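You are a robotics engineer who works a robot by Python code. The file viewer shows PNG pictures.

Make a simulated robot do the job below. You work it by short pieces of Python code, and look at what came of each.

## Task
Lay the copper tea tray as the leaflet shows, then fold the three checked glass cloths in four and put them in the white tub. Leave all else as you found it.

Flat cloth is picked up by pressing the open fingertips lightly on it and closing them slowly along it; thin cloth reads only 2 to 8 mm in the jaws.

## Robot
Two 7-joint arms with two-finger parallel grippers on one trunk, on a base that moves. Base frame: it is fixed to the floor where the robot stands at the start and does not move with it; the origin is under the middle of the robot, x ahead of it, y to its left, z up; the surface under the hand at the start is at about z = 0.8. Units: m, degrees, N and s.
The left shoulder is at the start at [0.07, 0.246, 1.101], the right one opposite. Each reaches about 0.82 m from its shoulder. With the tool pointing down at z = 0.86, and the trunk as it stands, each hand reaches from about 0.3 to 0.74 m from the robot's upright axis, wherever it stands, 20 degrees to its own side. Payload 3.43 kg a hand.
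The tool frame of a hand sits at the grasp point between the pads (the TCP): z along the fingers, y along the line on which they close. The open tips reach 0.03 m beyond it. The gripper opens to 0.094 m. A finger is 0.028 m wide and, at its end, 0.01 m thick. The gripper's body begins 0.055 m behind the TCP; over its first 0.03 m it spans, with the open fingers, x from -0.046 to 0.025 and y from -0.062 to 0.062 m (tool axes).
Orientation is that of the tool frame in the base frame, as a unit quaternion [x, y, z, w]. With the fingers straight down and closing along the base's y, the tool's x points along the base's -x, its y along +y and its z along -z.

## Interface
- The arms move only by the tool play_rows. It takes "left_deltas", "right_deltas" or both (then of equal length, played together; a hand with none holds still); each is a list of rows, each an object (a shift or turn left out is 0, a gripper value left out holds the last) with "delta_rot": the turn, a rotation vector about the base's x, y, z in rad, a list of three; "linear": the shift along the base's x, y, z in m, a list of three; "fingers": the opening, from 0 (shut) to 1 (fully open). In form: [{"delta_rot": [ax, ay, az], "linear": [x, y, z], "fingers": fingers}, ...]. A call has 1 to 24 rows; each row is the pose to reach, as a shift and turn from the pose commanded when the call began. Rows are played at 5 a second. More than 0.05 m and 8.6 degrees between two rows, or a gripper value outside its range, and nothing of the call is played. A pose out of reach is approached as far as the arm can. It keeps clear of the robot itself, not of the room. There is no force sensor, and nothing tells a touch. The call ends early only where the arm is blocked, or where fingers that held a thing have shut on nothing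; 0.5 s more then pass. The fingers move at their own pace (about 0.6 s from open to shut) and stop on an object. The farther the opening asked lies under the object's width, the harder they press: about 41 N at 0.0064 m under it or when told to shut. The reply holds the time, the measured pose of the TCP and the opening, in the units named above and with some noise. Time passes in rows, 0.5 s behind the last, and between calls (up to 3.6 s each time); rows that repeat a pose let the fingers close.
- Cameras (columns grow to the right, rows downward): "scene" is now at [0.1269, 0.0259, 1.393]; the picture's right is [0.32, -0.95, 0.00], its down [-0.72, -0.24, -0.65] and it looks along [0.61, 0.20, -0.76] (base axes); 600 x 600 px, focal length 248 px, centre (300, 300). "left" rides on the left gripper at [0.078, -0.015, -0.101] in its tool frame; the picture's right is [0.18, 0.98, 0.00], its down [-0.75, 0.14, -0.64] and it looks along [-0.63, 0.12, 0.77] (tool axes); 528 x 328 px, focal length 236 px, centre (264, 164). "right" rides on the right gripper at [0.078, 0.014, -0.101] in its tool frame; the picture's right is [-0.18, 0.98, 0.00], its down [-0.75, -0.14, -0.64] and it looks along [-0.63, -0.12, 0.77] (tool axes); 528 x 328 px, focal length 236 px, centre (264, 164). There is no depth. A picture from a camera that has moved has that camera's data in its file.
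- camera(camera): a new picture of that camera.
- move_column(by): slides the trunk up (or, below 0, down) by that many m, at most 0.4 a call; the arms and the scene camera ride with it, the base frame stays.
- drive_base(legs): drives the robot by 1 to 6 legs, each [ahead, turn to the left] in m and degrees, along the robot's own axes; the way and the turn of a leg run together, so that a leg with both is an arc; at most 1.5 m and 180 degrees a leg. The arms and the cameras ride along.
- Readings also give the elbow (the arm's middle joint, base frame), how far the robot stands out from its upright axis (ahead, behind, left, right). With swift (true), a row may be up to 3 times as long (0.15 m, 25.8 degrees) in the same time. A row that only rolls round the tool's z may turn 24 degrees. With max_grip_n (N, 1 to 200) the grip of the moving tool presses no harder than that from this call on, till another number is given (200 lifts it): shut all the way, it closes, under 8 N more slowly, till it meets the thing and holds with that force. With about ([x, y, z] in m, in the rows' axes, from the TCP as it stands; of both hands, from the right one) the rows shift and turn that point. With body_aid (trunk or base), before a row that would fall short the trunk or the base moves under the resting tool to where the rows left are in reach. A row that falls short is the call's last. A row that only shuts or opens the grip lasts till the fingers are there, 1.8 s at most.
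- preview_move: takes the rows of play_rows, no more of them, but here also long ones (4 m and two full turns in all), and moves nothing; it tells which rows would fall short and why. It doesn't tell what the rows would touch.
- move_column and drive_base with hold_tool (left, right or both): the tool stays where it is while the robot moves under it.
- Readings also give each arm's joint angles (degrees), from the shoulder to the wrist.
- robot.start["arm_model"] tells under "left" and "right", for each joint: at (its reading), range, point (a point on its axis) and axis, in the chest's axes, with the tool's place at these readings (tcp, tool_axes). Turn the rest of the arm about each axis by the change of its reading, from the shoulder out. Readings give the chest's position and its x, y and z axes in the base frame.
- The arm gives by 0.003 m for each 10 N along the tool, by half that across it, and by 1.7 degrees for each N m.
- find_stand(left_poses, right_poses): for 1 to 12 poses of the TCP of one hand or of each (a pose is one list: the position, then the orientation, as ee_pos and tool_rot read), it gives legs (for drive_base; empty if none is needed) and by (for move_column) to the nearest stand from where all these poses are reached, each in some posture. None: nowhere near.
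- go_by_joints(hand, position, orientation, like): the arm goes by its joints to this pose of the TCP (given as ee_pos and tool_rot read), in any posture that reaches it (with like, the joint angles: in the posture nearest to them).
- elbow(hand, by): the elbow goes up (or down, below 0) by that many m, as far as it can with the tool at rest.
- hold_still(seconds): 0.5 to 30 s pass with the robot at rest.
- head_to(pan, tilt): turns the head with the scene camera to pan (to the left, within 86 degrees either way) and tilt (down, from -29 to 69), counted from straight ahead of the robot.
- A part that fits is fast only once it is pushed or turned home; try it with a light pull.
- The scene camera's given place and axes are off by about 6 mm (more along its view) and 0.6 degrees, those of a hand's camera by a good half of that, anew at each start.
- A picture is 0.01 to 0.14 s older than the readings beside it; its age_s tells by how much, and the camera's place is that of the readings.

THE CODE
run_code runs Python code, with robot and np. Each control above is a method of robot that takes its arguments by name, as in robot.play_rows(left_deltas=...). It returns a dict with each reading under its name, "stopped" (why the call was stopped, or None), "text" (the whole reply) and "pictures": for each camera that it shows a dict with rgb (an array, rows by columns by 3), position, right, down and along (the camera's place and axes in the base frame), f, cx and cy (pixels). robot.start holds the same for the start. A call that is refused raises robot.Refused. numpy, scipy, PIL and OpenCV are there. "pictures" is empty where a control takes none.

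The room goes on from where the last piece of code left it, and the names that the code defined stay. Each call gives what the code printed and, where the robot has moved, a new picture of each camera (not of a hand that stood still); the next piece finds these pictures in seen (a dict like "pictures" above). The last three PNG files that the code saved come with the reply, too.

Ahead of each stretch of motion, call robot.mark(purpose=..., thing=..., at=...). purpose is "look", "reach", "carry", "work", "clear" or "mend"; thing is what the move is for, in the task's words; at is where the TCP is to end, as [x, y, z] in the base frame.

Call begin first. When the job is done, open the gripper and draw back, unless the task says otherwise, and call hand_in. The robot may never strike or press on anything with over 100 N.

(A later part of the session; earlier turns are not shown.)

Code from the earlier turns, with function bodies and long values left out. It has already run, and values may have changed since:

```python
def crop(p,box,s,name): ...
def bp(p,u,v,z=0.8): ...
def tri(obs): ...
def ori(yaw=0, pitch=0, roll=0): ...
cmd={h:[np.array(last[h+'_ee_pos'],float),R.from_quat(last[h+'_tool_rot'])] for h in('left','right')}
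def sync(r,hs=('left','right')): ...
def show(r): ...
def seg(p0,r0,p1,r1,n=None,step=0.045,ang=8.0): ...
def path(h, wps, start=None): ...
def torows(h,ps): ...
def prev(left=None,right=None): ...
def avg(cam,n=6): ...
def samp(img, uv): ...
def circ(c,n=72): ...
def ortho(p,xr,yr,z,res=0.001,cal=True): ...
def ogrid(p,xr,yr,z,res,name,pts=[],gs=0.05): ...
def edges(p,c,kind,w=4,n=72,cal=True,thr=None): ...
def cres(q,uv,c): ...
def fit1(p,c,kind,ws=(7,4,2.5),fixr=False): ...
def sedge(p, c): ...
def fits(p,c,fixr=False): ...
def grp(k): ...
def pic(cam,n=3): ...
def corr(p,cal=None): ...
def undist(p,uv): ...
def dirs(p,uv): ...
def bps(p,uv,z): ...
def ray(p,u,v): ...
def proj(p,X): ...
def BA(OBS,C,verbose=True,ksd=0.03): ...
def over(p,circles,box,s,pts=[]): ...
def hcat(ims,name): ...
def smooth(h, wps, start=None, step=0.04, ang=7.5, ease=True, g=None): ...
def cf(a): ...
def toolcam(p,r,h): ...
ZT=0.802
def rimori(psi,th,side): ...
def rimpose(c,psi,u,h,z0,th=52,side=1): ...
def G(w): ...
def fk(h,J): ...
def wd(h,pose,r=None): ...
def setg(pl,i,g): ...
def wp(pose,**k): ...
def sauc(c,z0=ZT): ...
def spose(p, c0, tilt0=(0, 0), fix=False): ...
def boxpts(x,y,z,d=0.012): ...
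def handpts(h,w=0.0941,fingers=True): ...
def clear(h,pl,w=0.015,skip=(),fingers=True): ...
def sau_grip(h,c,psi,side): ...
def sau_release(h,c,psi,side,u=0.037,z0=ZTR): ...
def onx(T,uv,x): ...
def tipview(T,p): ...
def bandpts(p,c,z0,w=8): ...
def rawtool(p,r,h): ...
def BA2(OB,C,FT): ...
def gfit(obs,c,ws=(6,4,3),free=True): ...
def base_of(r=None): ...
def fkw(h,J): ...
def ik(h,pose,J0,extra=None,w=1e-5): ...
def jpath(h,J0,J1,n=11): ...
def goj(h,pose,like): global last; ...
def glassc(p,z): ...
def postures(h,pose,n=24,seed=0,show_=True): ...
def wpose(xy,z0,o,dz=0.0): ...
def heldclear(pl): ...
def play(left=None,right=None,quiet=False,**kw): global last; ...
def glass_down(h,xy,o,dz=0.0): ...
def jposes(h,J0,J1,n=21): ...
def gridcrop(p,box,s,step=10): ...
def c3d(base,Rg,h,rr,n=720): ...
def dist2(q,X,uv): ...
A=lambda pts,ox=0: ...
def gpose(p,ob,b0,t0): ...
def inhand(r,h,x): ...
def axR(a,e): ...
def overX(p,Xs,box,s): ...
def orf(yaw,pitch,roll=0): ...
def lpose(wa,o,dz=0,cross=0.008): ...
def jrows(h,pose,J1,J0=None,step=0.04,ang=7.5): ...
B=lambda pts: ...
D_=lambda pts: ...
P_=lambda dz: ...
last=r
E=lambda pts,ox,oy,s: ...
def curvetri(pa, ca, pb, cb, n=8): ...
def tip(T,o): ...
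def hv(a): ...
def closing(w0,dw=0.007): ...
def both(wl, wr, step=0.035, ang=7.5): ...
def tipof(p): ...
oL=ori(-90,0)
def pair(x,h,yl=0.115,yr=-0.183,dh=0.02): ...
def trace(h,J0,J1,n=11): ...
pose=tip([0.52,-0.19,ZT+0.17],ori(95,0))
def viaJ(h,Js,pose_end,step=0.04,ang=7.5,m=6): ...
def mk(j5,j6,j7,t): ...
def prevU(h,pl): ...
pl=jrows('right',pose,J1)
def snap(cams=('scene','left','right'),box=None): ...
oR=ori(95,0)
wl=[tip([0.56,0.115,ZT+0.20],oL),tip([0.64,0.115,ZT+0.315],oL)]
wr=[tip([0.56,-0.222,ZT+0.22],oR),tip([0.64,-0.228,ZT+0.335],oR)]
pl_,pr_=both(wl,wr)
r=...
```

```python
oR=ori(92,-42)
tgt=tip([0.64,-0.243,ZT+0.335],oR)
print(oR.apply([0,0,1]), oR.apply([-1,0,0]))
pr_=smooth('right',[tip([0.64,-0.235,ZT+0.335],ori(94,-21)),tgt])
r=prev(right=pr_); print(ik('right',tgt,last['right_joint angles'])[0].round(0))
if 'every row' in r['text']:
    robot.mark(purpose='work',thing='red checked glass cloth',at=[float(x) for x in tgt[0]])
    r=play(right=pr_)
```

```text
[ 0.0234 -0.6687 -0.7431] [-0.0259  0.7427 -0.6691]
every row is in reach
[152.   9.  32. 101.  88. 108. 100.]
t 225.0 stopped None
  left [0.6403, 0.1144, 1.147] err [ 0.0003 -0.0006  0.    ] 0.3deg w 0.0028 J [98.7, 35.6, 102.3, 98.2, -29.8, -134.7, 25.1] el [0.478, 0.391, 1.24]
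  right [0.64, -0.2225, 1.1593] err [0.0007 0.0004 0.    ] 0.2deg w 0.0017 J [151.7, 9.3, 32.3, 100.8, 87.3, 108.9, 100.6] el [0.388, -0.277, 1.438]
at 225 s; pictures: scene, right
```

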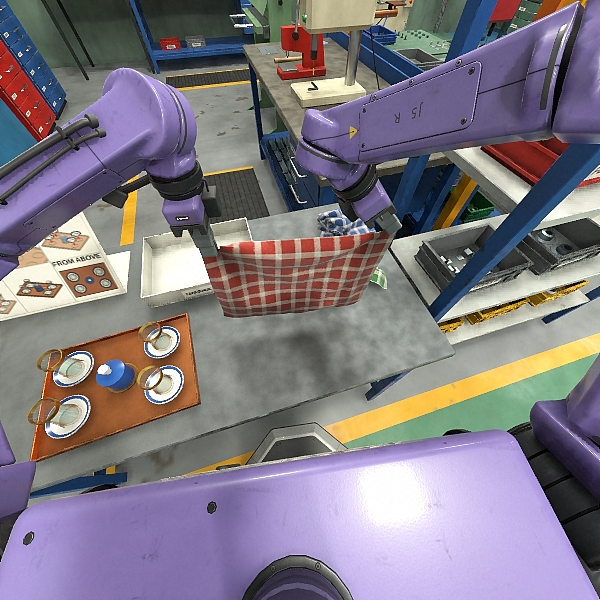

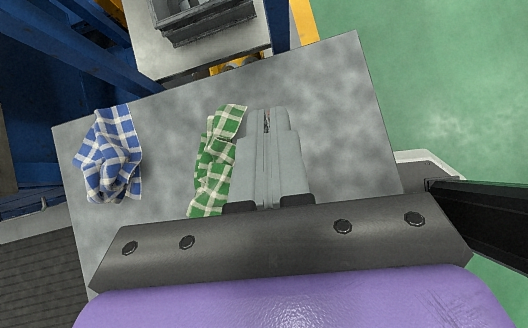

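```python
P=snap(box=(160,150,440,360))
```

```text
at 225 s; pictures: s.png, l.png, r.png
```

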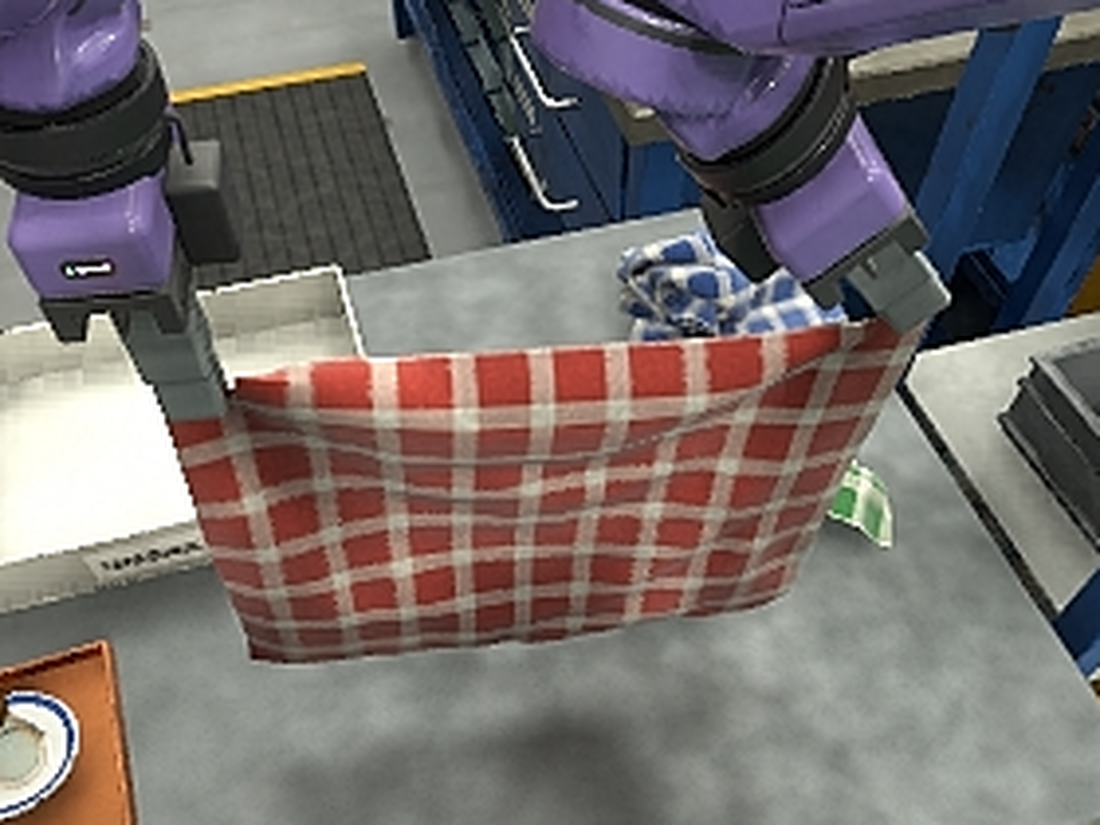

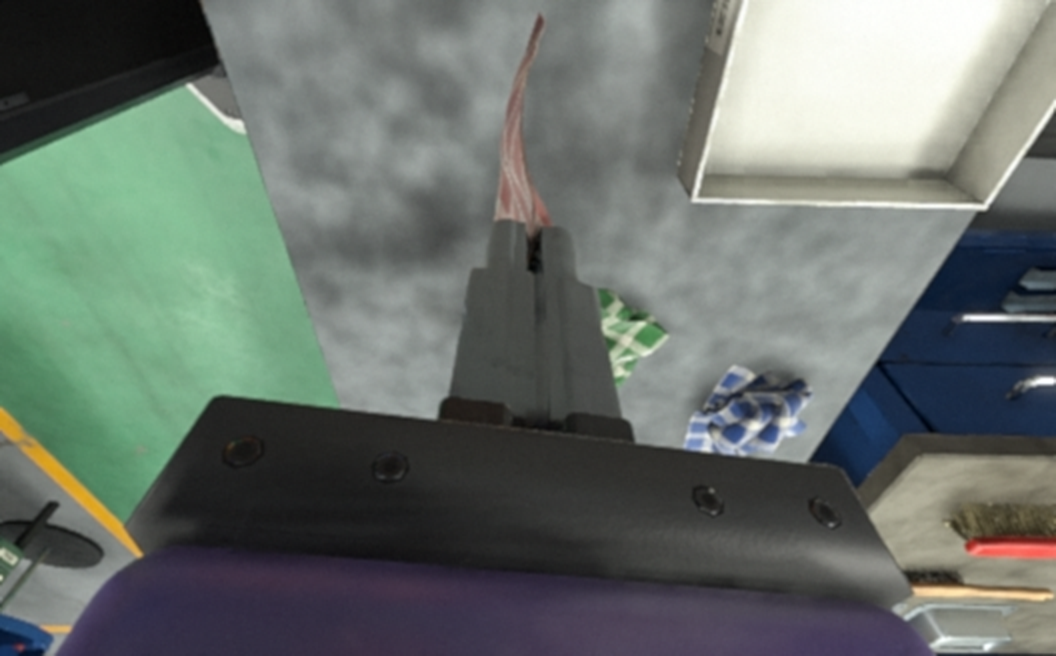

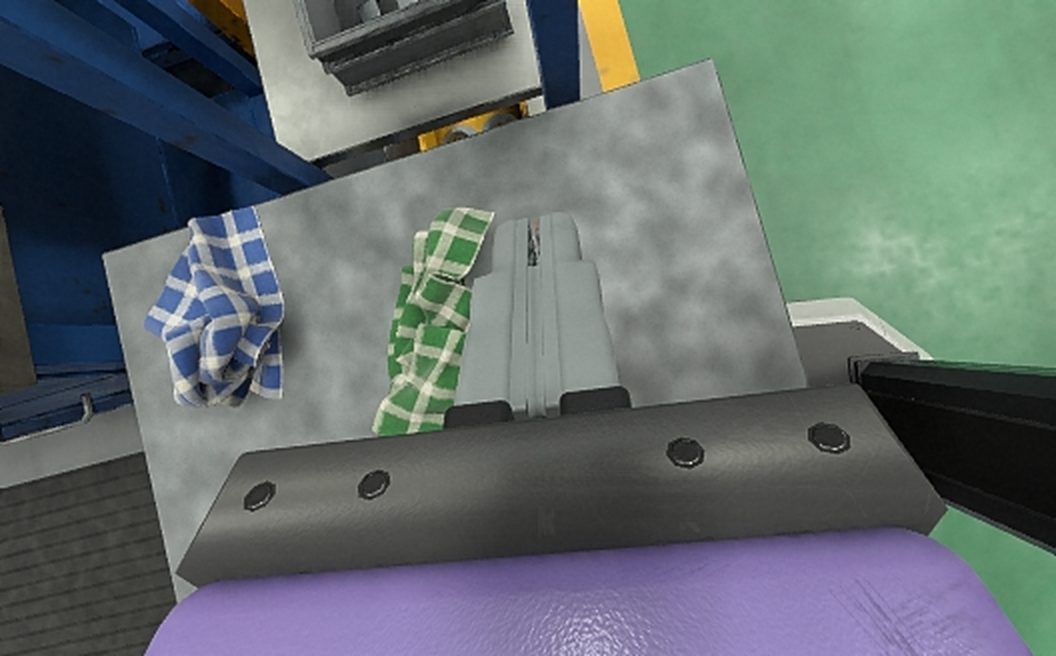

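```python
RB1=P['right']; s_=corr(P['scene'])
def onx(p,u,v,x):
    d=ray(p,u,v); 
    if isinstance(d,tuple): o,d=d
    else: o=np.array(p['position'])
    return o+d*(x-o[0])/d[0]
print(tri([(s_,223.6,317.5),(corr(P['left']),270.5,7.5)]))
for uv in [(223.6,317.5),(359.8,302.2),(292,313)]: print(onx(s_,*uv,0.64).round(3))
def pair(x,h,yl=0.115,yr=-0.243,dh=0.02): return tip([x,yl,ZT+h-dh],oL),tip([x,yr,ZT+h],oR)
W=[pair(0.668,0.305),pair(0.605,0.24),pair(0.495,0.145)]
pl_,pr_=both([w[0] for w in W],[w[1] for w in W],step=0.025)
r=prev(left=pl_,right=pr_); print(len(pl_))
for w in W+[pair(0.64,0.012)]:
    J,e=ik('right',w[1],last['right_joint angles']); print(J.round(0),round(e,4),fkw('right',J)[2][3].round(2))
```

```text
(array([0.6409, 0.1553, 0.862 ]), [0.0016735544460192802, 0.0016735544460192984])
[0.64  0.157 0.862]
[ 0.64  -0.232  0.859]
[ 0.64  -0.034  0.842]
every row is in reach
12
[145.   8.  31.  96.  86. 106. 102.] 0.0 [ 0.42 -0.27  1.42]
[144.  12.  34. 112.  84. 100. 120.] 0.0 [ 0.42 -0.29  1.41]
[133.  14.  36. 132.  76.  94. 149.] 0.0 [ 0.45 -0.3   1.37]
[106.   5.  29.  90.  72.  86. 138.] 0.0 [ 0.52 -0.25  1.25]
at 225 s; pictures: scene
```

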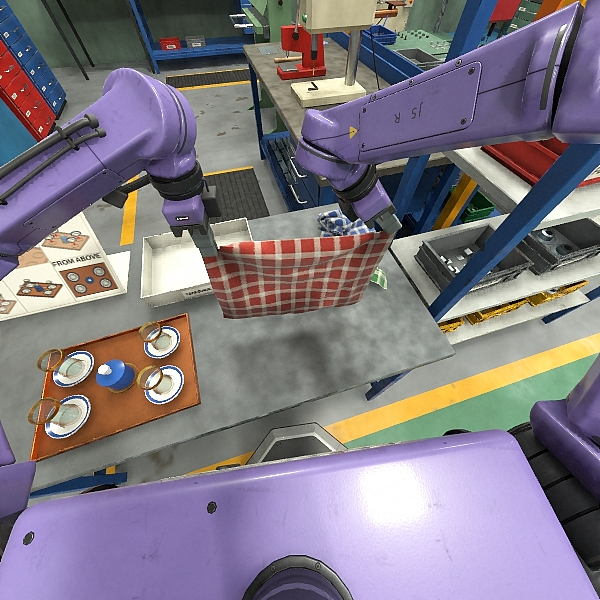

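```python
W=[pair(0.668,0.295),pair(0.605,0.23),pair(0.50,0.135)]
pl_,pr_=both([w[0] for w in W],[w[1] for w in W],step=0.022)
robot.mark(purpose='work',thing='red checked glass cloth',at=[float(x) for x in W[-1][1][0]])
r=play(left=pl_,right=pr_)
P=snap(box=(180,240,420,400))
```

```text
t 228.9 stopped None
  left [0.4997, 0.1146, 0.9471] err [-0.0003 -0.0004  0.0001] 0.3deg w 0.0028 J [69.1, 48.2, 98.2, 132.8, -66.8, -115.0, 31.3] el [0.431, 0.443, 1.123]
  right [0.4989, -0.2228, 0.9594] err [-0.0004  0.0001  0.0001] 0.2deg w 0.0017 J [133.2, 11.5, 34.6, 130.4, 77.9, 90.1, 150.7] el [0.456, -0.287, 1.374]
at 229 s; pictures: scene, right, left, s.png, l.png, r.png
```

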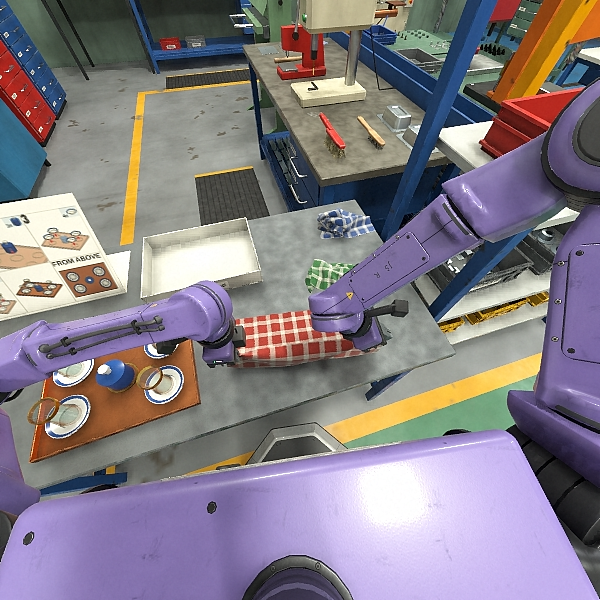

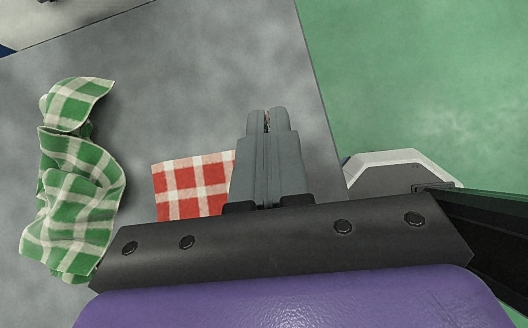

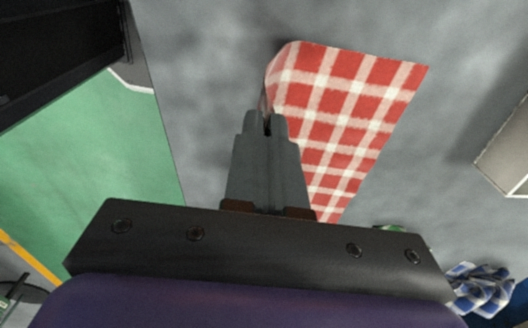

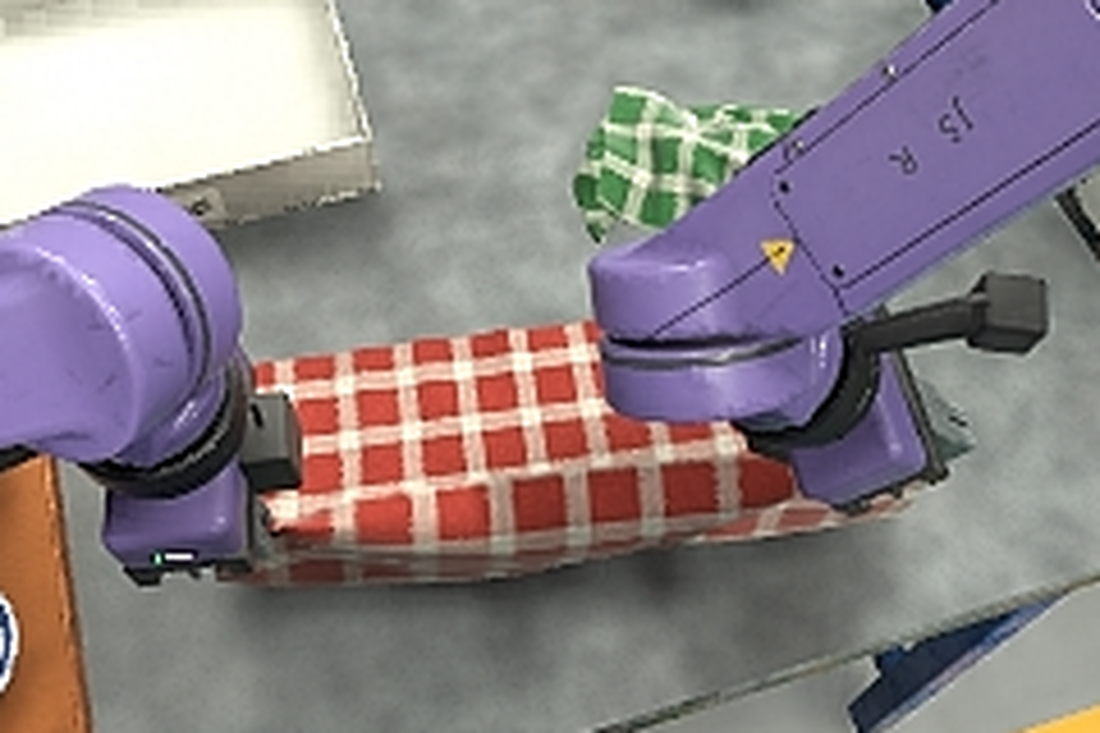

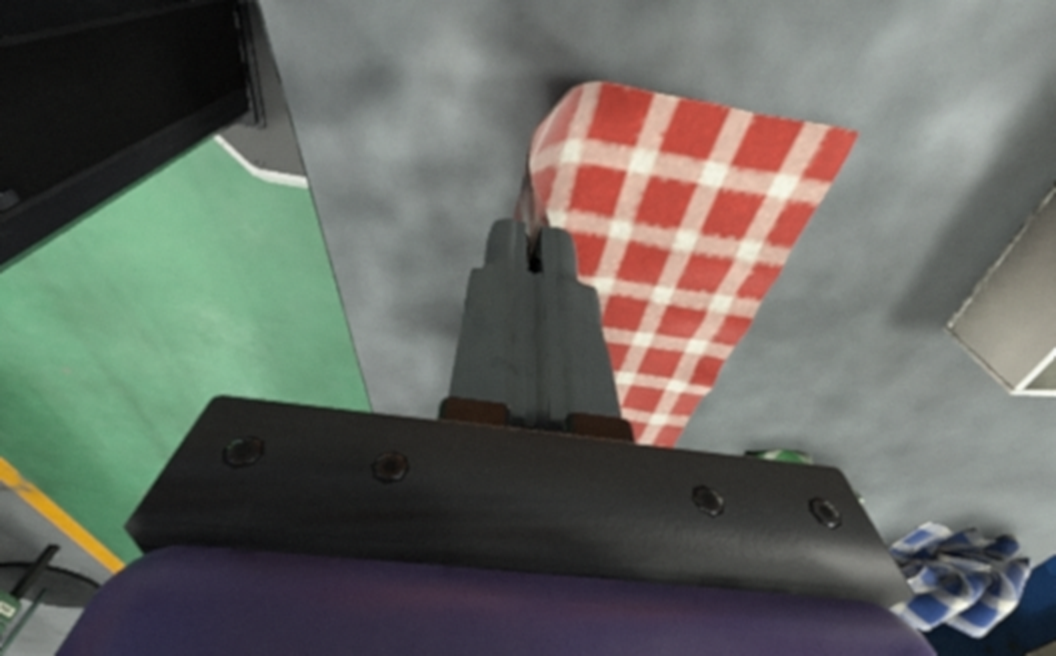

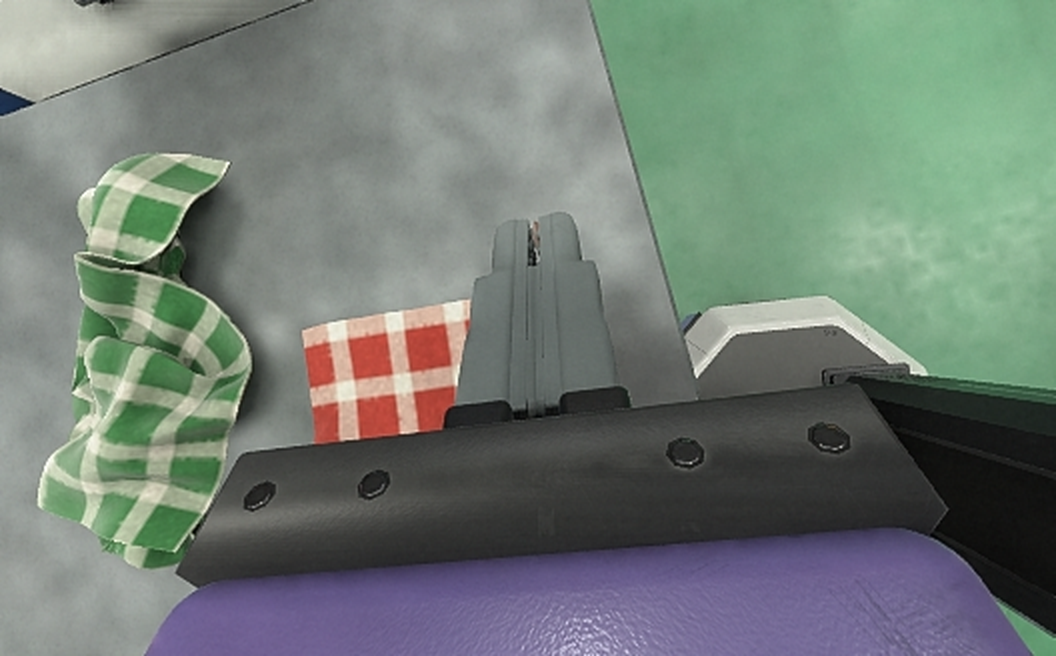

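```python
RB2=P['right']; l_=corr(P['left']); r_=corr(P['right'])
for uv in [(857,132),(826,124),(751,111),(676,95),(602,82),(700,400)]: print('L',bp(l_,uv[0]/2,uv[1]/2,0.803).round(4))
for uv in [(302,329),(338,321),(393,312),(458,301),(315,442)]: print('R',bp(r_,uv[0]/2,uv[1]/2,0.803).round(4))
ogrid(l_,(0.45,0.72),(-0.1,0.22),0.803,0.0005,'a.png')
ogrid(r_,(0.45,0.9),(-0.42,-0.1),0.803,0.0005,'b.png')
```

```text
L [0.6599 0.1499 0.803 ]
L [0.6427 0.1505 0.803 ]
L [0.6036 0.1492 0.803 ]
L [0.5653 0.1491 0.803 ]
L [0.5293 0.148  0.803 ]
L [ 0.6654 -0.0507  0.803 ]
R [ 0.6682 -0.2386  0.803 ]
R [ 0.6432 -0.2412  0.803 ]
R [ 0.6061 -0.243   0.803 ]
R [ 0.5637 -0.2453  0.803 ]
R [ 0.6655 -0.1658  0.803 ]
at 229 s; pictures: a.png, b.png
```

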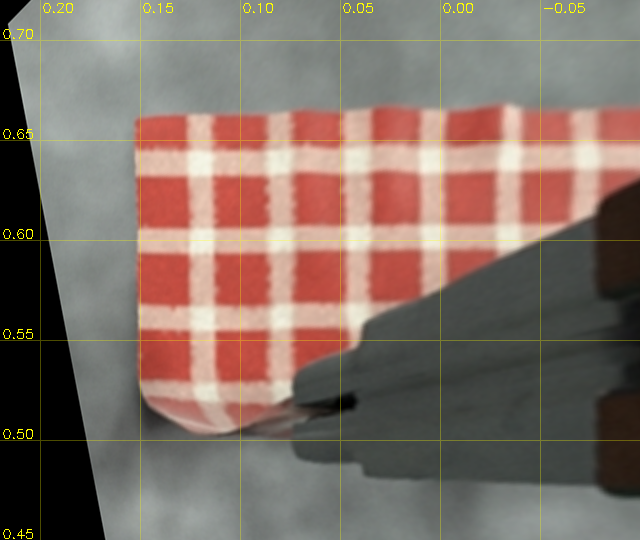

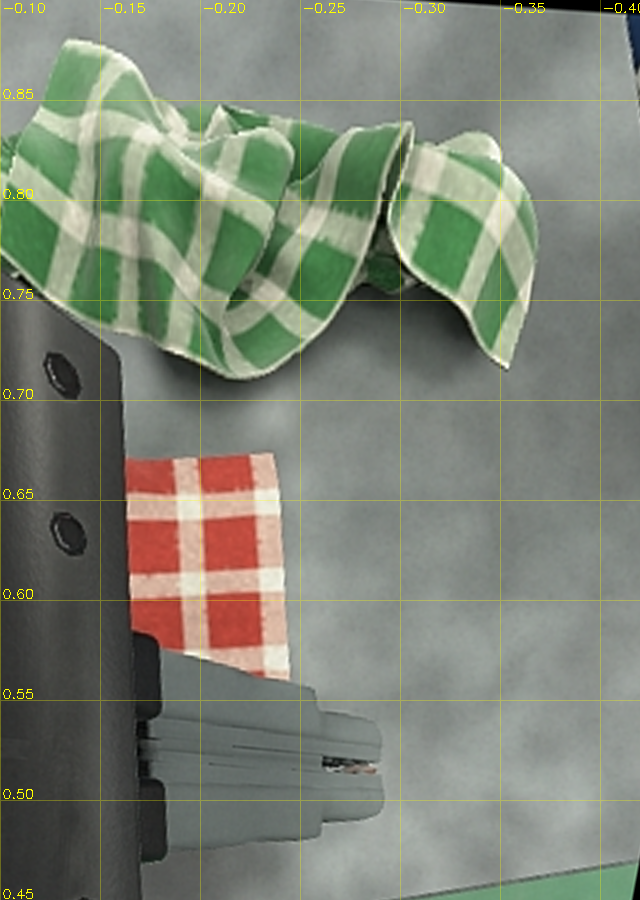

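```python
oR2=ori(92,-30)
WL=[tip([0.55,0.121,ZT+0.10],oL),tip([0.603,0.126,ZT+0.056],oL),tip([0.630,0.128,ZT+0.012],oL)]
WR=[tip([0.56,-0.24,ZT+0.118],oR),tip([0.622,-0.237,ZT+0.068],ori(92,-36)),tip([0.656,-0.235,ZT+0.017],oR2)]
pl_,pr_=both(WL,WR,step=0.022)
r=prev(left=pl_,right=pr_); print(len(pl_))
J,e=ik('left',WL[-1],last['left_joint angles']); print(J.round(0),e,fkw('left',J)[2][3].round(3))
print(clear('left',pl_))
```

```text
every row is in reach
11
[  61.   39.   99.  100.  -83. -102.    2.] 2.068566026186068e-06 [0.444 0.404 1.079]
left clear {} wd 0.317 0.448 n 11
None
at 229 s; pictures: scene
```

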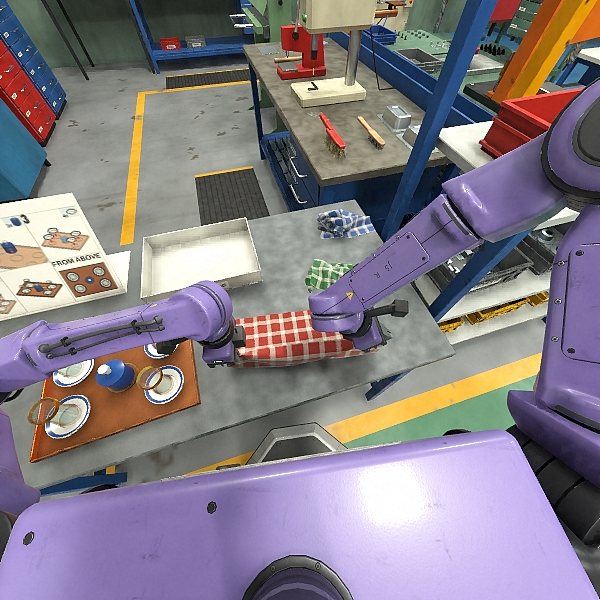

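```python
robot.mark(purpose='work',thing='red checked glass cloth',at=[float(x) for x in WR[-1][0]])
r=play(left=pl_,right=pr_)
P=snap(box=(180,240,420,400))
```

```text
t 231.7 stopped None
  left [0.6299, 0.1278, 0.8447] err [-0.0001 -0.0002  0.0007] 0.4deg w 0.0028 J [58.1, 38.1, 101.9, 99.9, -82.9, -104.1, 2.7] el [0.441, 0.402, 1.071]
  right [0.6551, -0.2205, 0.8451] err [-0.0004 -0.0005  0.0001] 0.2deg w 0.0017 J [109.0, 11.8, 30.9, 92.1, 77.7, 76.0, 135.2] el [0.509, -0.29, 1.265]
at 232 s; pictures: scene, right, left, s.png, l.png, r.png
```

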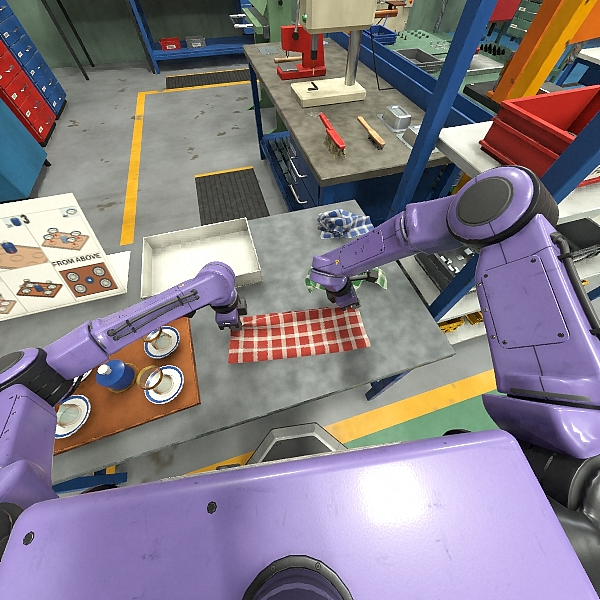

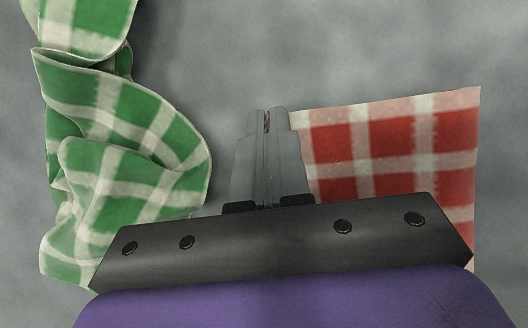

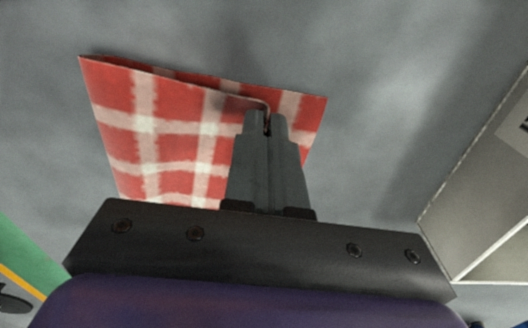

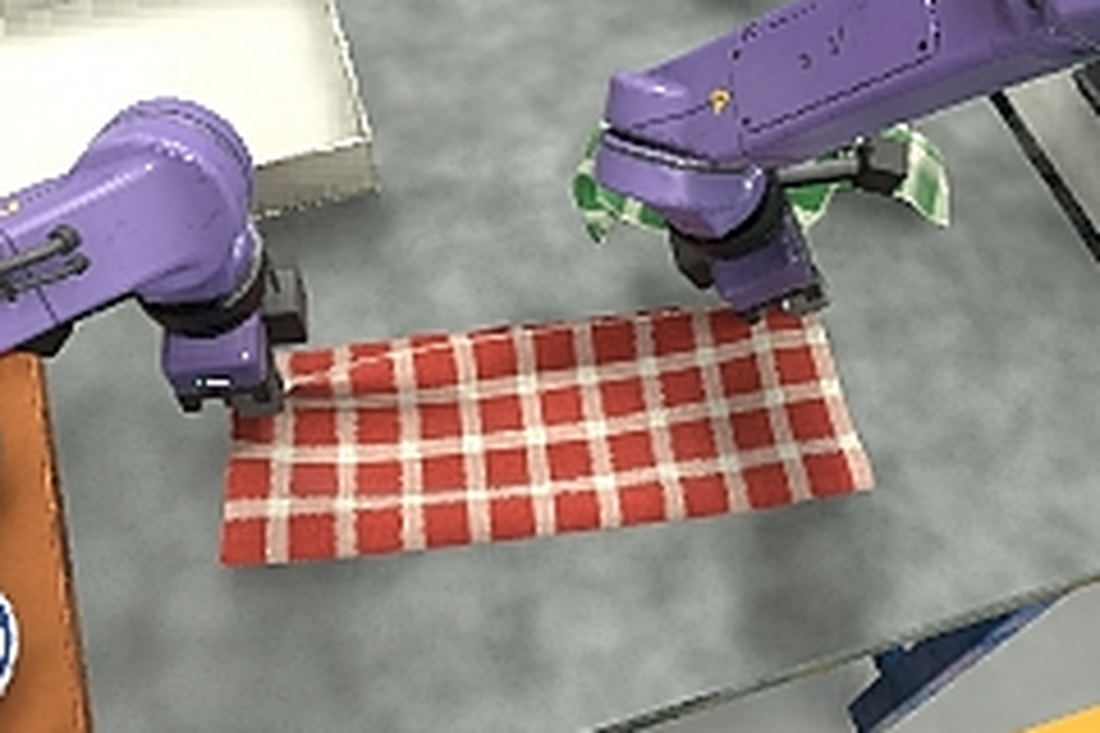

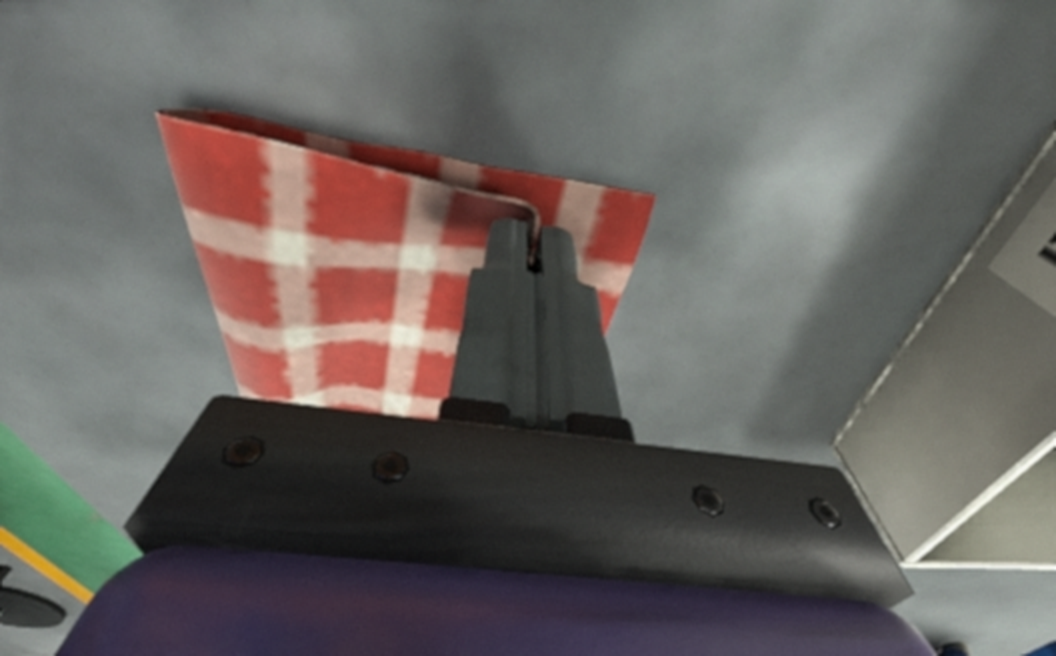

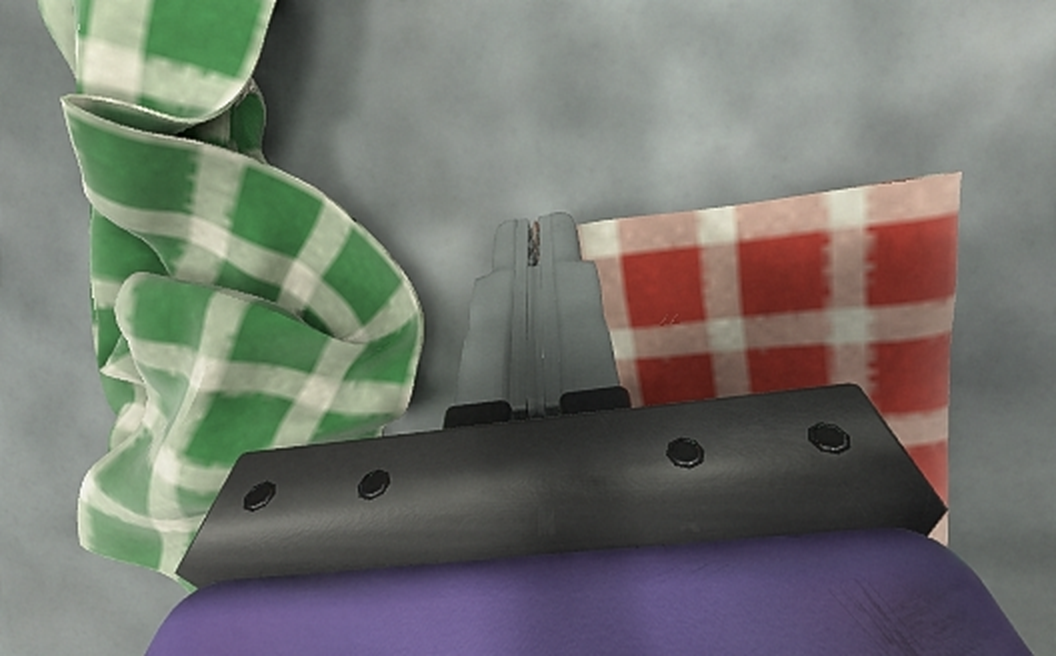

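```python
S24=P['scene']; RB3=P['right']
hcat([gridcrop(RB1,(190,85,270,165),7),gridcrop(RB2,(25,60,135,160),5.6)],'a.png')
crop(S24,(345,255,405,305),12,'b.png')
print(tri([(corr(RB1),247,106),(corr(RB2),115,81.5),(corr(S24),948/4.583+180,226/4.583+240)]))
```

```text
(array([ 0.7118, -0.3563,  0.7988]), [0.0015681523731496166, 0.0011316155360459876, 0.0012608302892732485])
at 232 s; pictures: a.png, b.png
```

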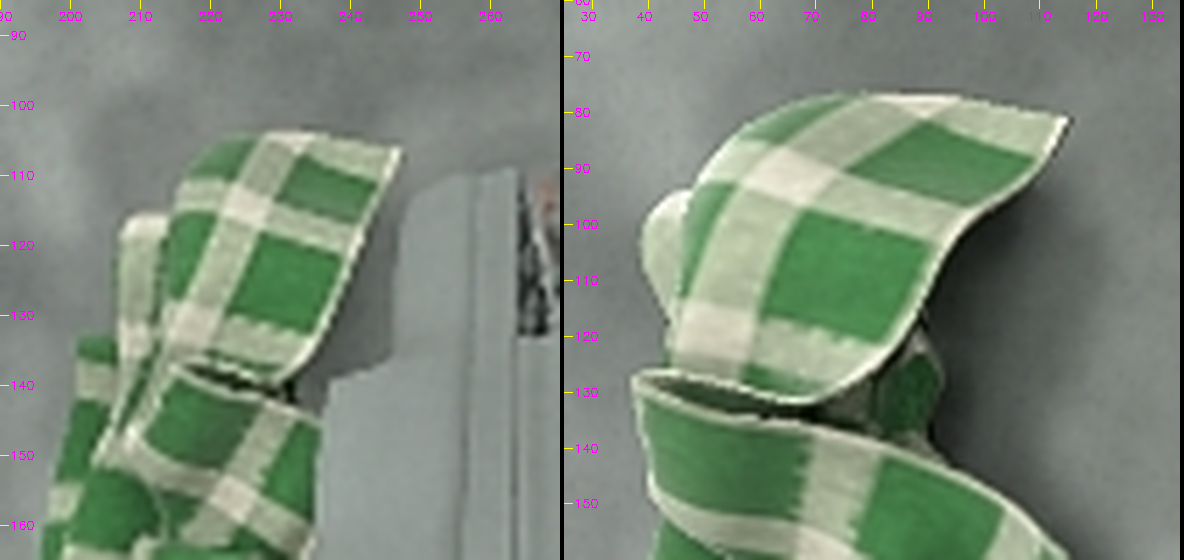

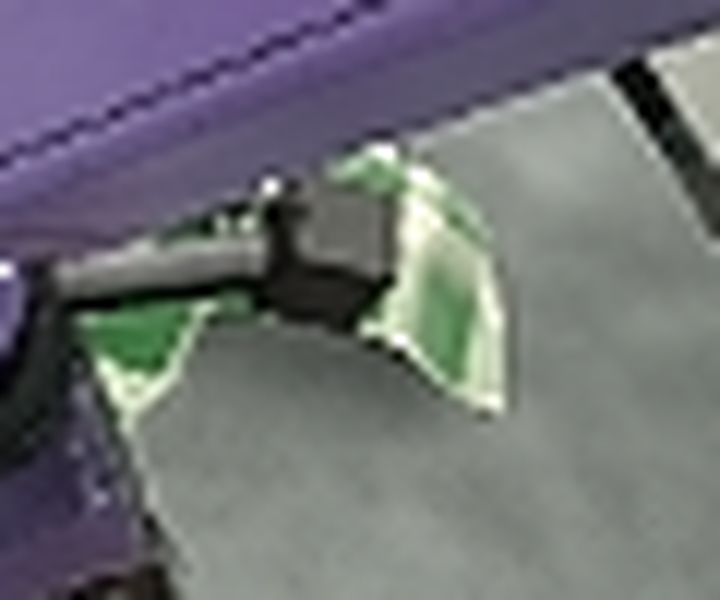

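```python
a,b=corr(RB1),corr(RB2)
for n,u,v in [('corner',(247,106.3),(115,81.3)),('Redge1',(233,105),(88,78.5)),('cross11',(226,114),(65,92)),('Ledge1',(242,119),(96,100)),('cross12',(216.5,131),(51,119)),('Ledge2',(234.5,134),(84,124))]:
    X,e=tri([(a,*u),(b,*v)]); print(n,X.round(3),np.round(e,4))
X,e=tri([(b,51,119),(corr(RB3),55,38)]); print(X.round(3),e)
X,e=tri([(b,84,124),(corr(RB3),122,43)]); print(X.round(3),e)
```

```text
corner [ 0.711 -0.356  0.801] [0.0007 0.0007]
Redge1 [ 0.738 -0.358  0.815] [0.0008 0.0008]
cross11 [ 0.748 -0.335  0.838] [0.0013 0.0013]
Ledge1 [ 0.72  -0.325  0.825] [0.0008 0.0008]
cross12 [ 0.771 -0.304  0.837] [0.0008 0.0008]
Ledge2 [ 0.738 -0.296  0.826] [0.0007 0.0007]
[ 0.781 -0.306  0.828] [0.0008029291891725575, 0.000802929189172624]
[ 0.738 -0.296  0.826] [0.0005874024867037756, 0.0005874024867038783]
at 232 s; pictures: none, as the robot has not moved
```

```python
pL,_=cmd['left']; pR,_=cmd['right']
l0=[(pL,oL,G(0.012)),(pL+[0,0,0.002],oL,G(0.028))]
r0=[(pR,oR2,G(0.012)),(pR+[0,0,0.002],oR2,G(0.028))]
tl=tip([0.592,-0.02,ZT+0.11],ori(-180,0)); tr=tip([0.66,-0.335,ZT+0.15],ori(45,0))
l1=smooth('left',[(pL+[0.003,0,0.05],oL),tip([0.62,0.07,ZT+0.10],ori(-130,0)),tl],start=(pL+[0,0,0.002],oL),g=G(0.028))
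r1=smooth('right',[(pR+[0.003,0,0.05],oR2),tr],start=(pR+[0,0,0.002],oR2),g=G(0.028))
l1=setg(l1,3,G(0.055)); r1=setg(r1,3,G(0.044))
pl_=l0+l1; pr_=r0+r1
r=prev(left=pl_,right=pr_); print(len(pl_),len(pr_))
for h,t in(('left',tl),('right',tr)):
    J,e=ik(h,t,last[h+'_joint angles']); print(J.round(0),e,fkw(h,J)[2][3].round(3))
clear('left',pl_)
```

```text
every row is in reach
17 12
[  65.   16.  105.   98.  -69. -125.  -59.] 2.4213339375322804e-06 [0.492 0.297 1.082]
[133.  54.  31. 102.  89.  77. 144.] 1.9541198482340704e-06 [ 0.382 -0.47   1.303]
left clear {} wd 0.434 0.454 n 17
at 232 s; pictures: scene
```

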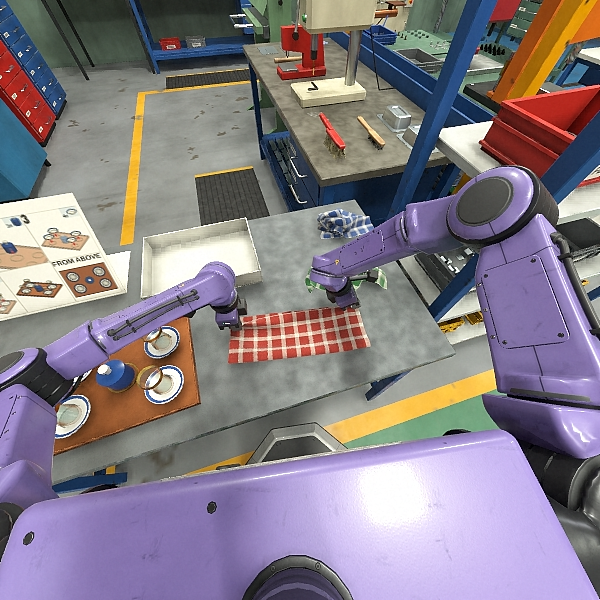

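```python
tr=tip([0.70,-0.335,ZT+0.15],ori(125,0))
r1=smooth('right',[(pR+[0.003,0,0.05],oR2),tr],start=(pR+[0,0,0.002],oR2),g=G(0.028)); r1=setg(r1,3,G(0.044)); pr_=r0+r1
r=prev(left=pl_,right=pr_)
J,e=ik('right',tr,last['right_joint angles']); print(J.round(0),e,fkw('right',J)[2][3].round(3))
if 'every row' in r['text']:
    robot.mark(purpose='clear',thing='red checked glass cloth',at=[float(x) for x in tl[0]])
    r=play(left=pl_,right=pr_)
    P=snap(box=(180,240,420,400))
```

```text
every row is in reach
[126.  48.  36.  91.  92.  78.  60.] 3.938707489434735e-06 [ 0.411 -0.451  1.296]
t 236.1 stopped None
  left [0.5918, -0.021, 0.9425] err [-0.0002 -0.001   0.0005] 0.4deg w 0.0549 J [65.6, 15.3, 104.9, 98.0, -68.1, -125.7, -58.2] el [0.494, 0.295, 1.083]
  right [0.7001, -0.3348, 0.9816] err [ 0.0001  0.0002 -0.0004] 0.1deg w 0.0437 J [128.0, 46.5, 32.7, 91.6, 95.8, 75.8, 59.8] el [0.412, -0.445, 1.305]
at 236 s; pictures: scene, right, left, s.png, l.png, r.png
```

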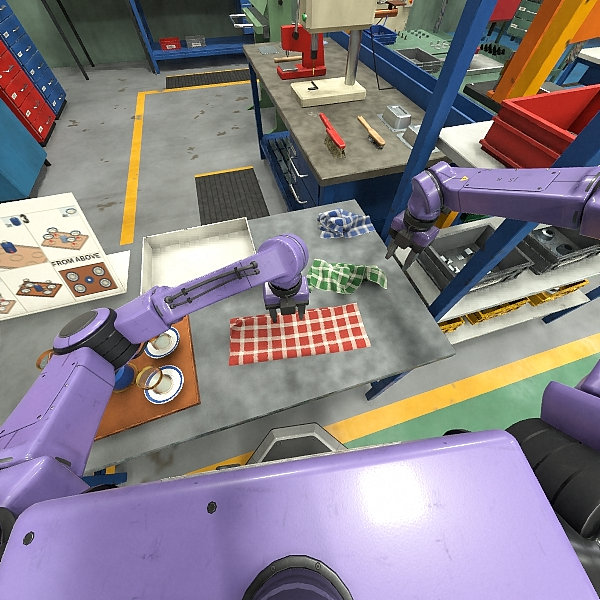

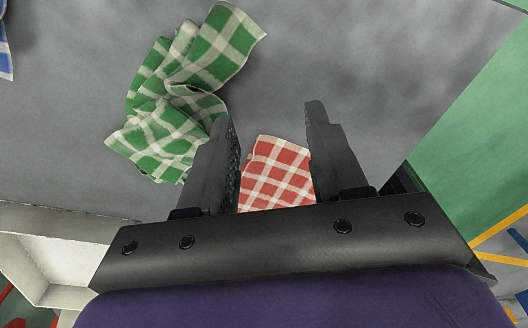

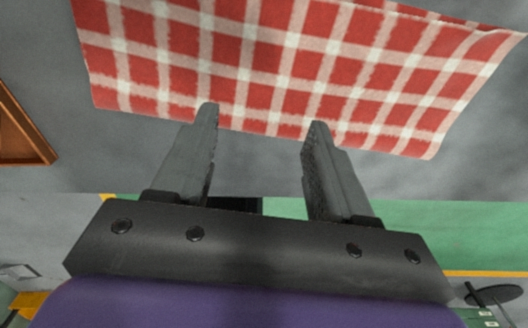

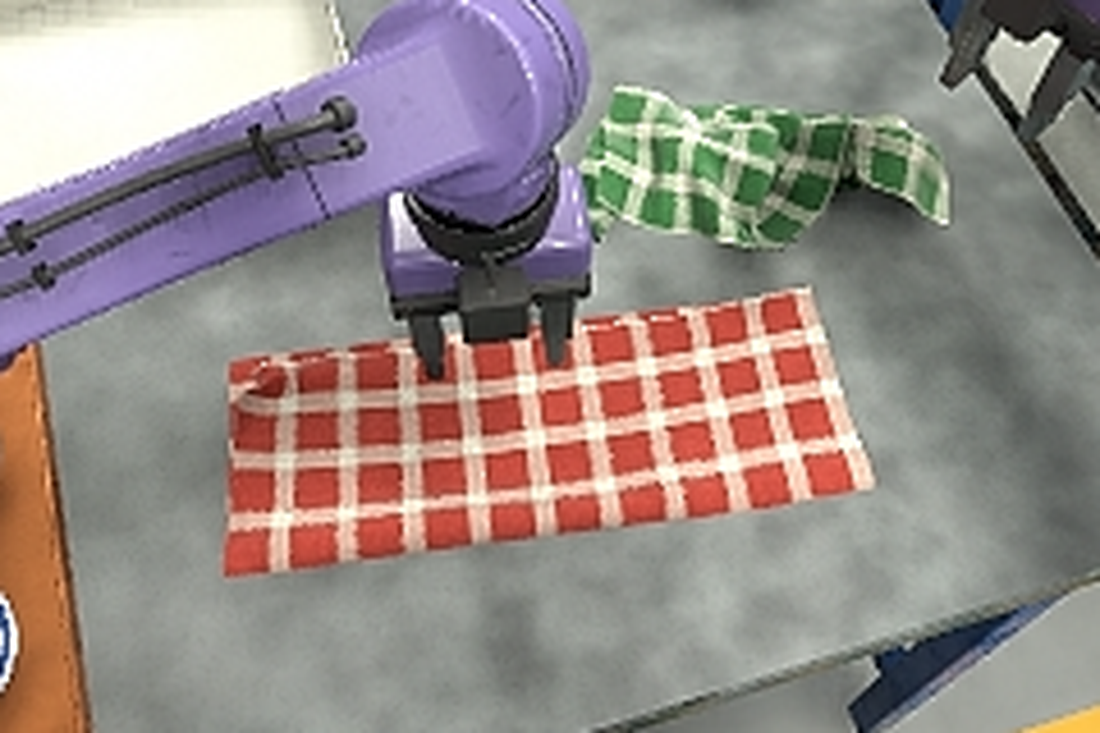

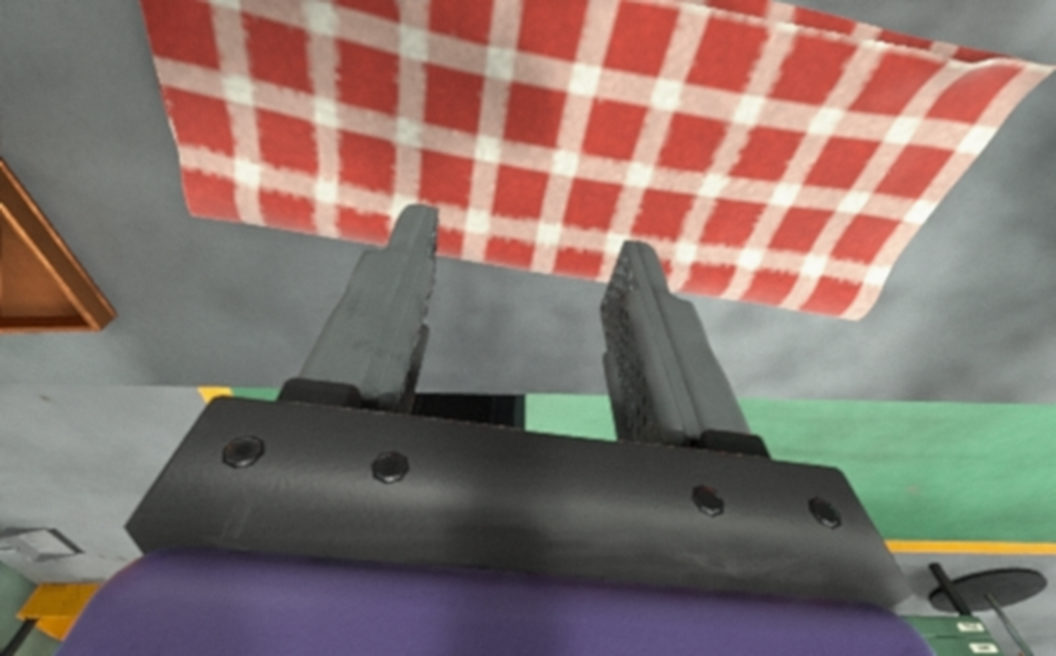

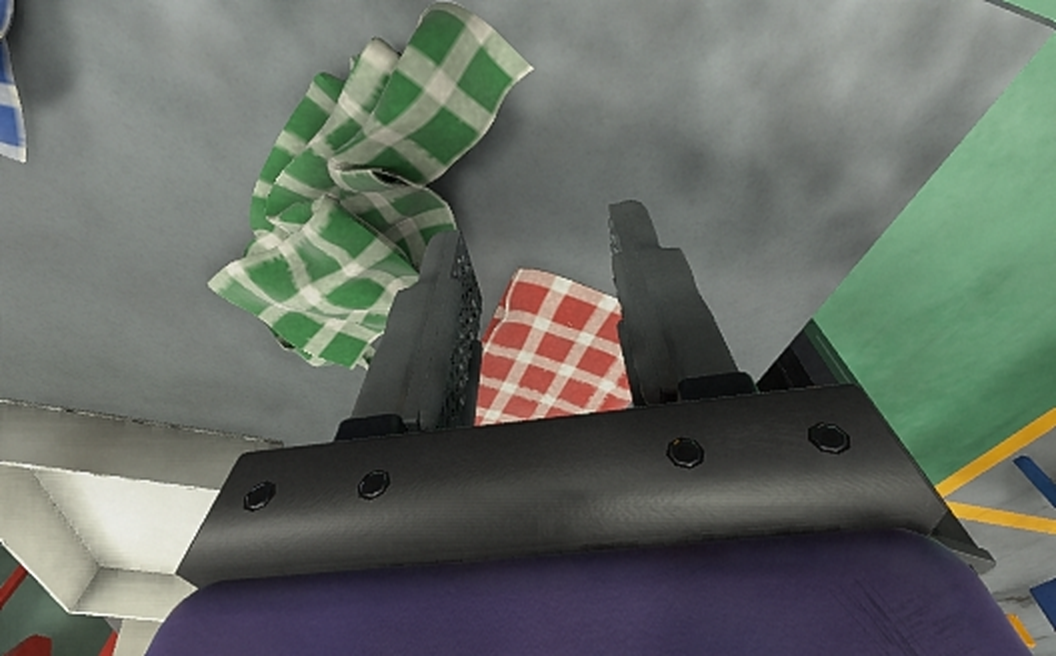

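```python
S25=P['scene']; L44=P['left']; RB4=P['right']
ogrid(corr(S25),(0.45,0.9),(-0.42,0.25),0.804,0.0006,'a.png')
ogrid(corr(L44),(0.45,0.72),(-0.3,0.2),0.804,0.0005,'b.png')
crop(S25,(220,305,265,340),20,'c.png')
```

```text
at 236 s; pictures: a.png, b.png, c.png
```

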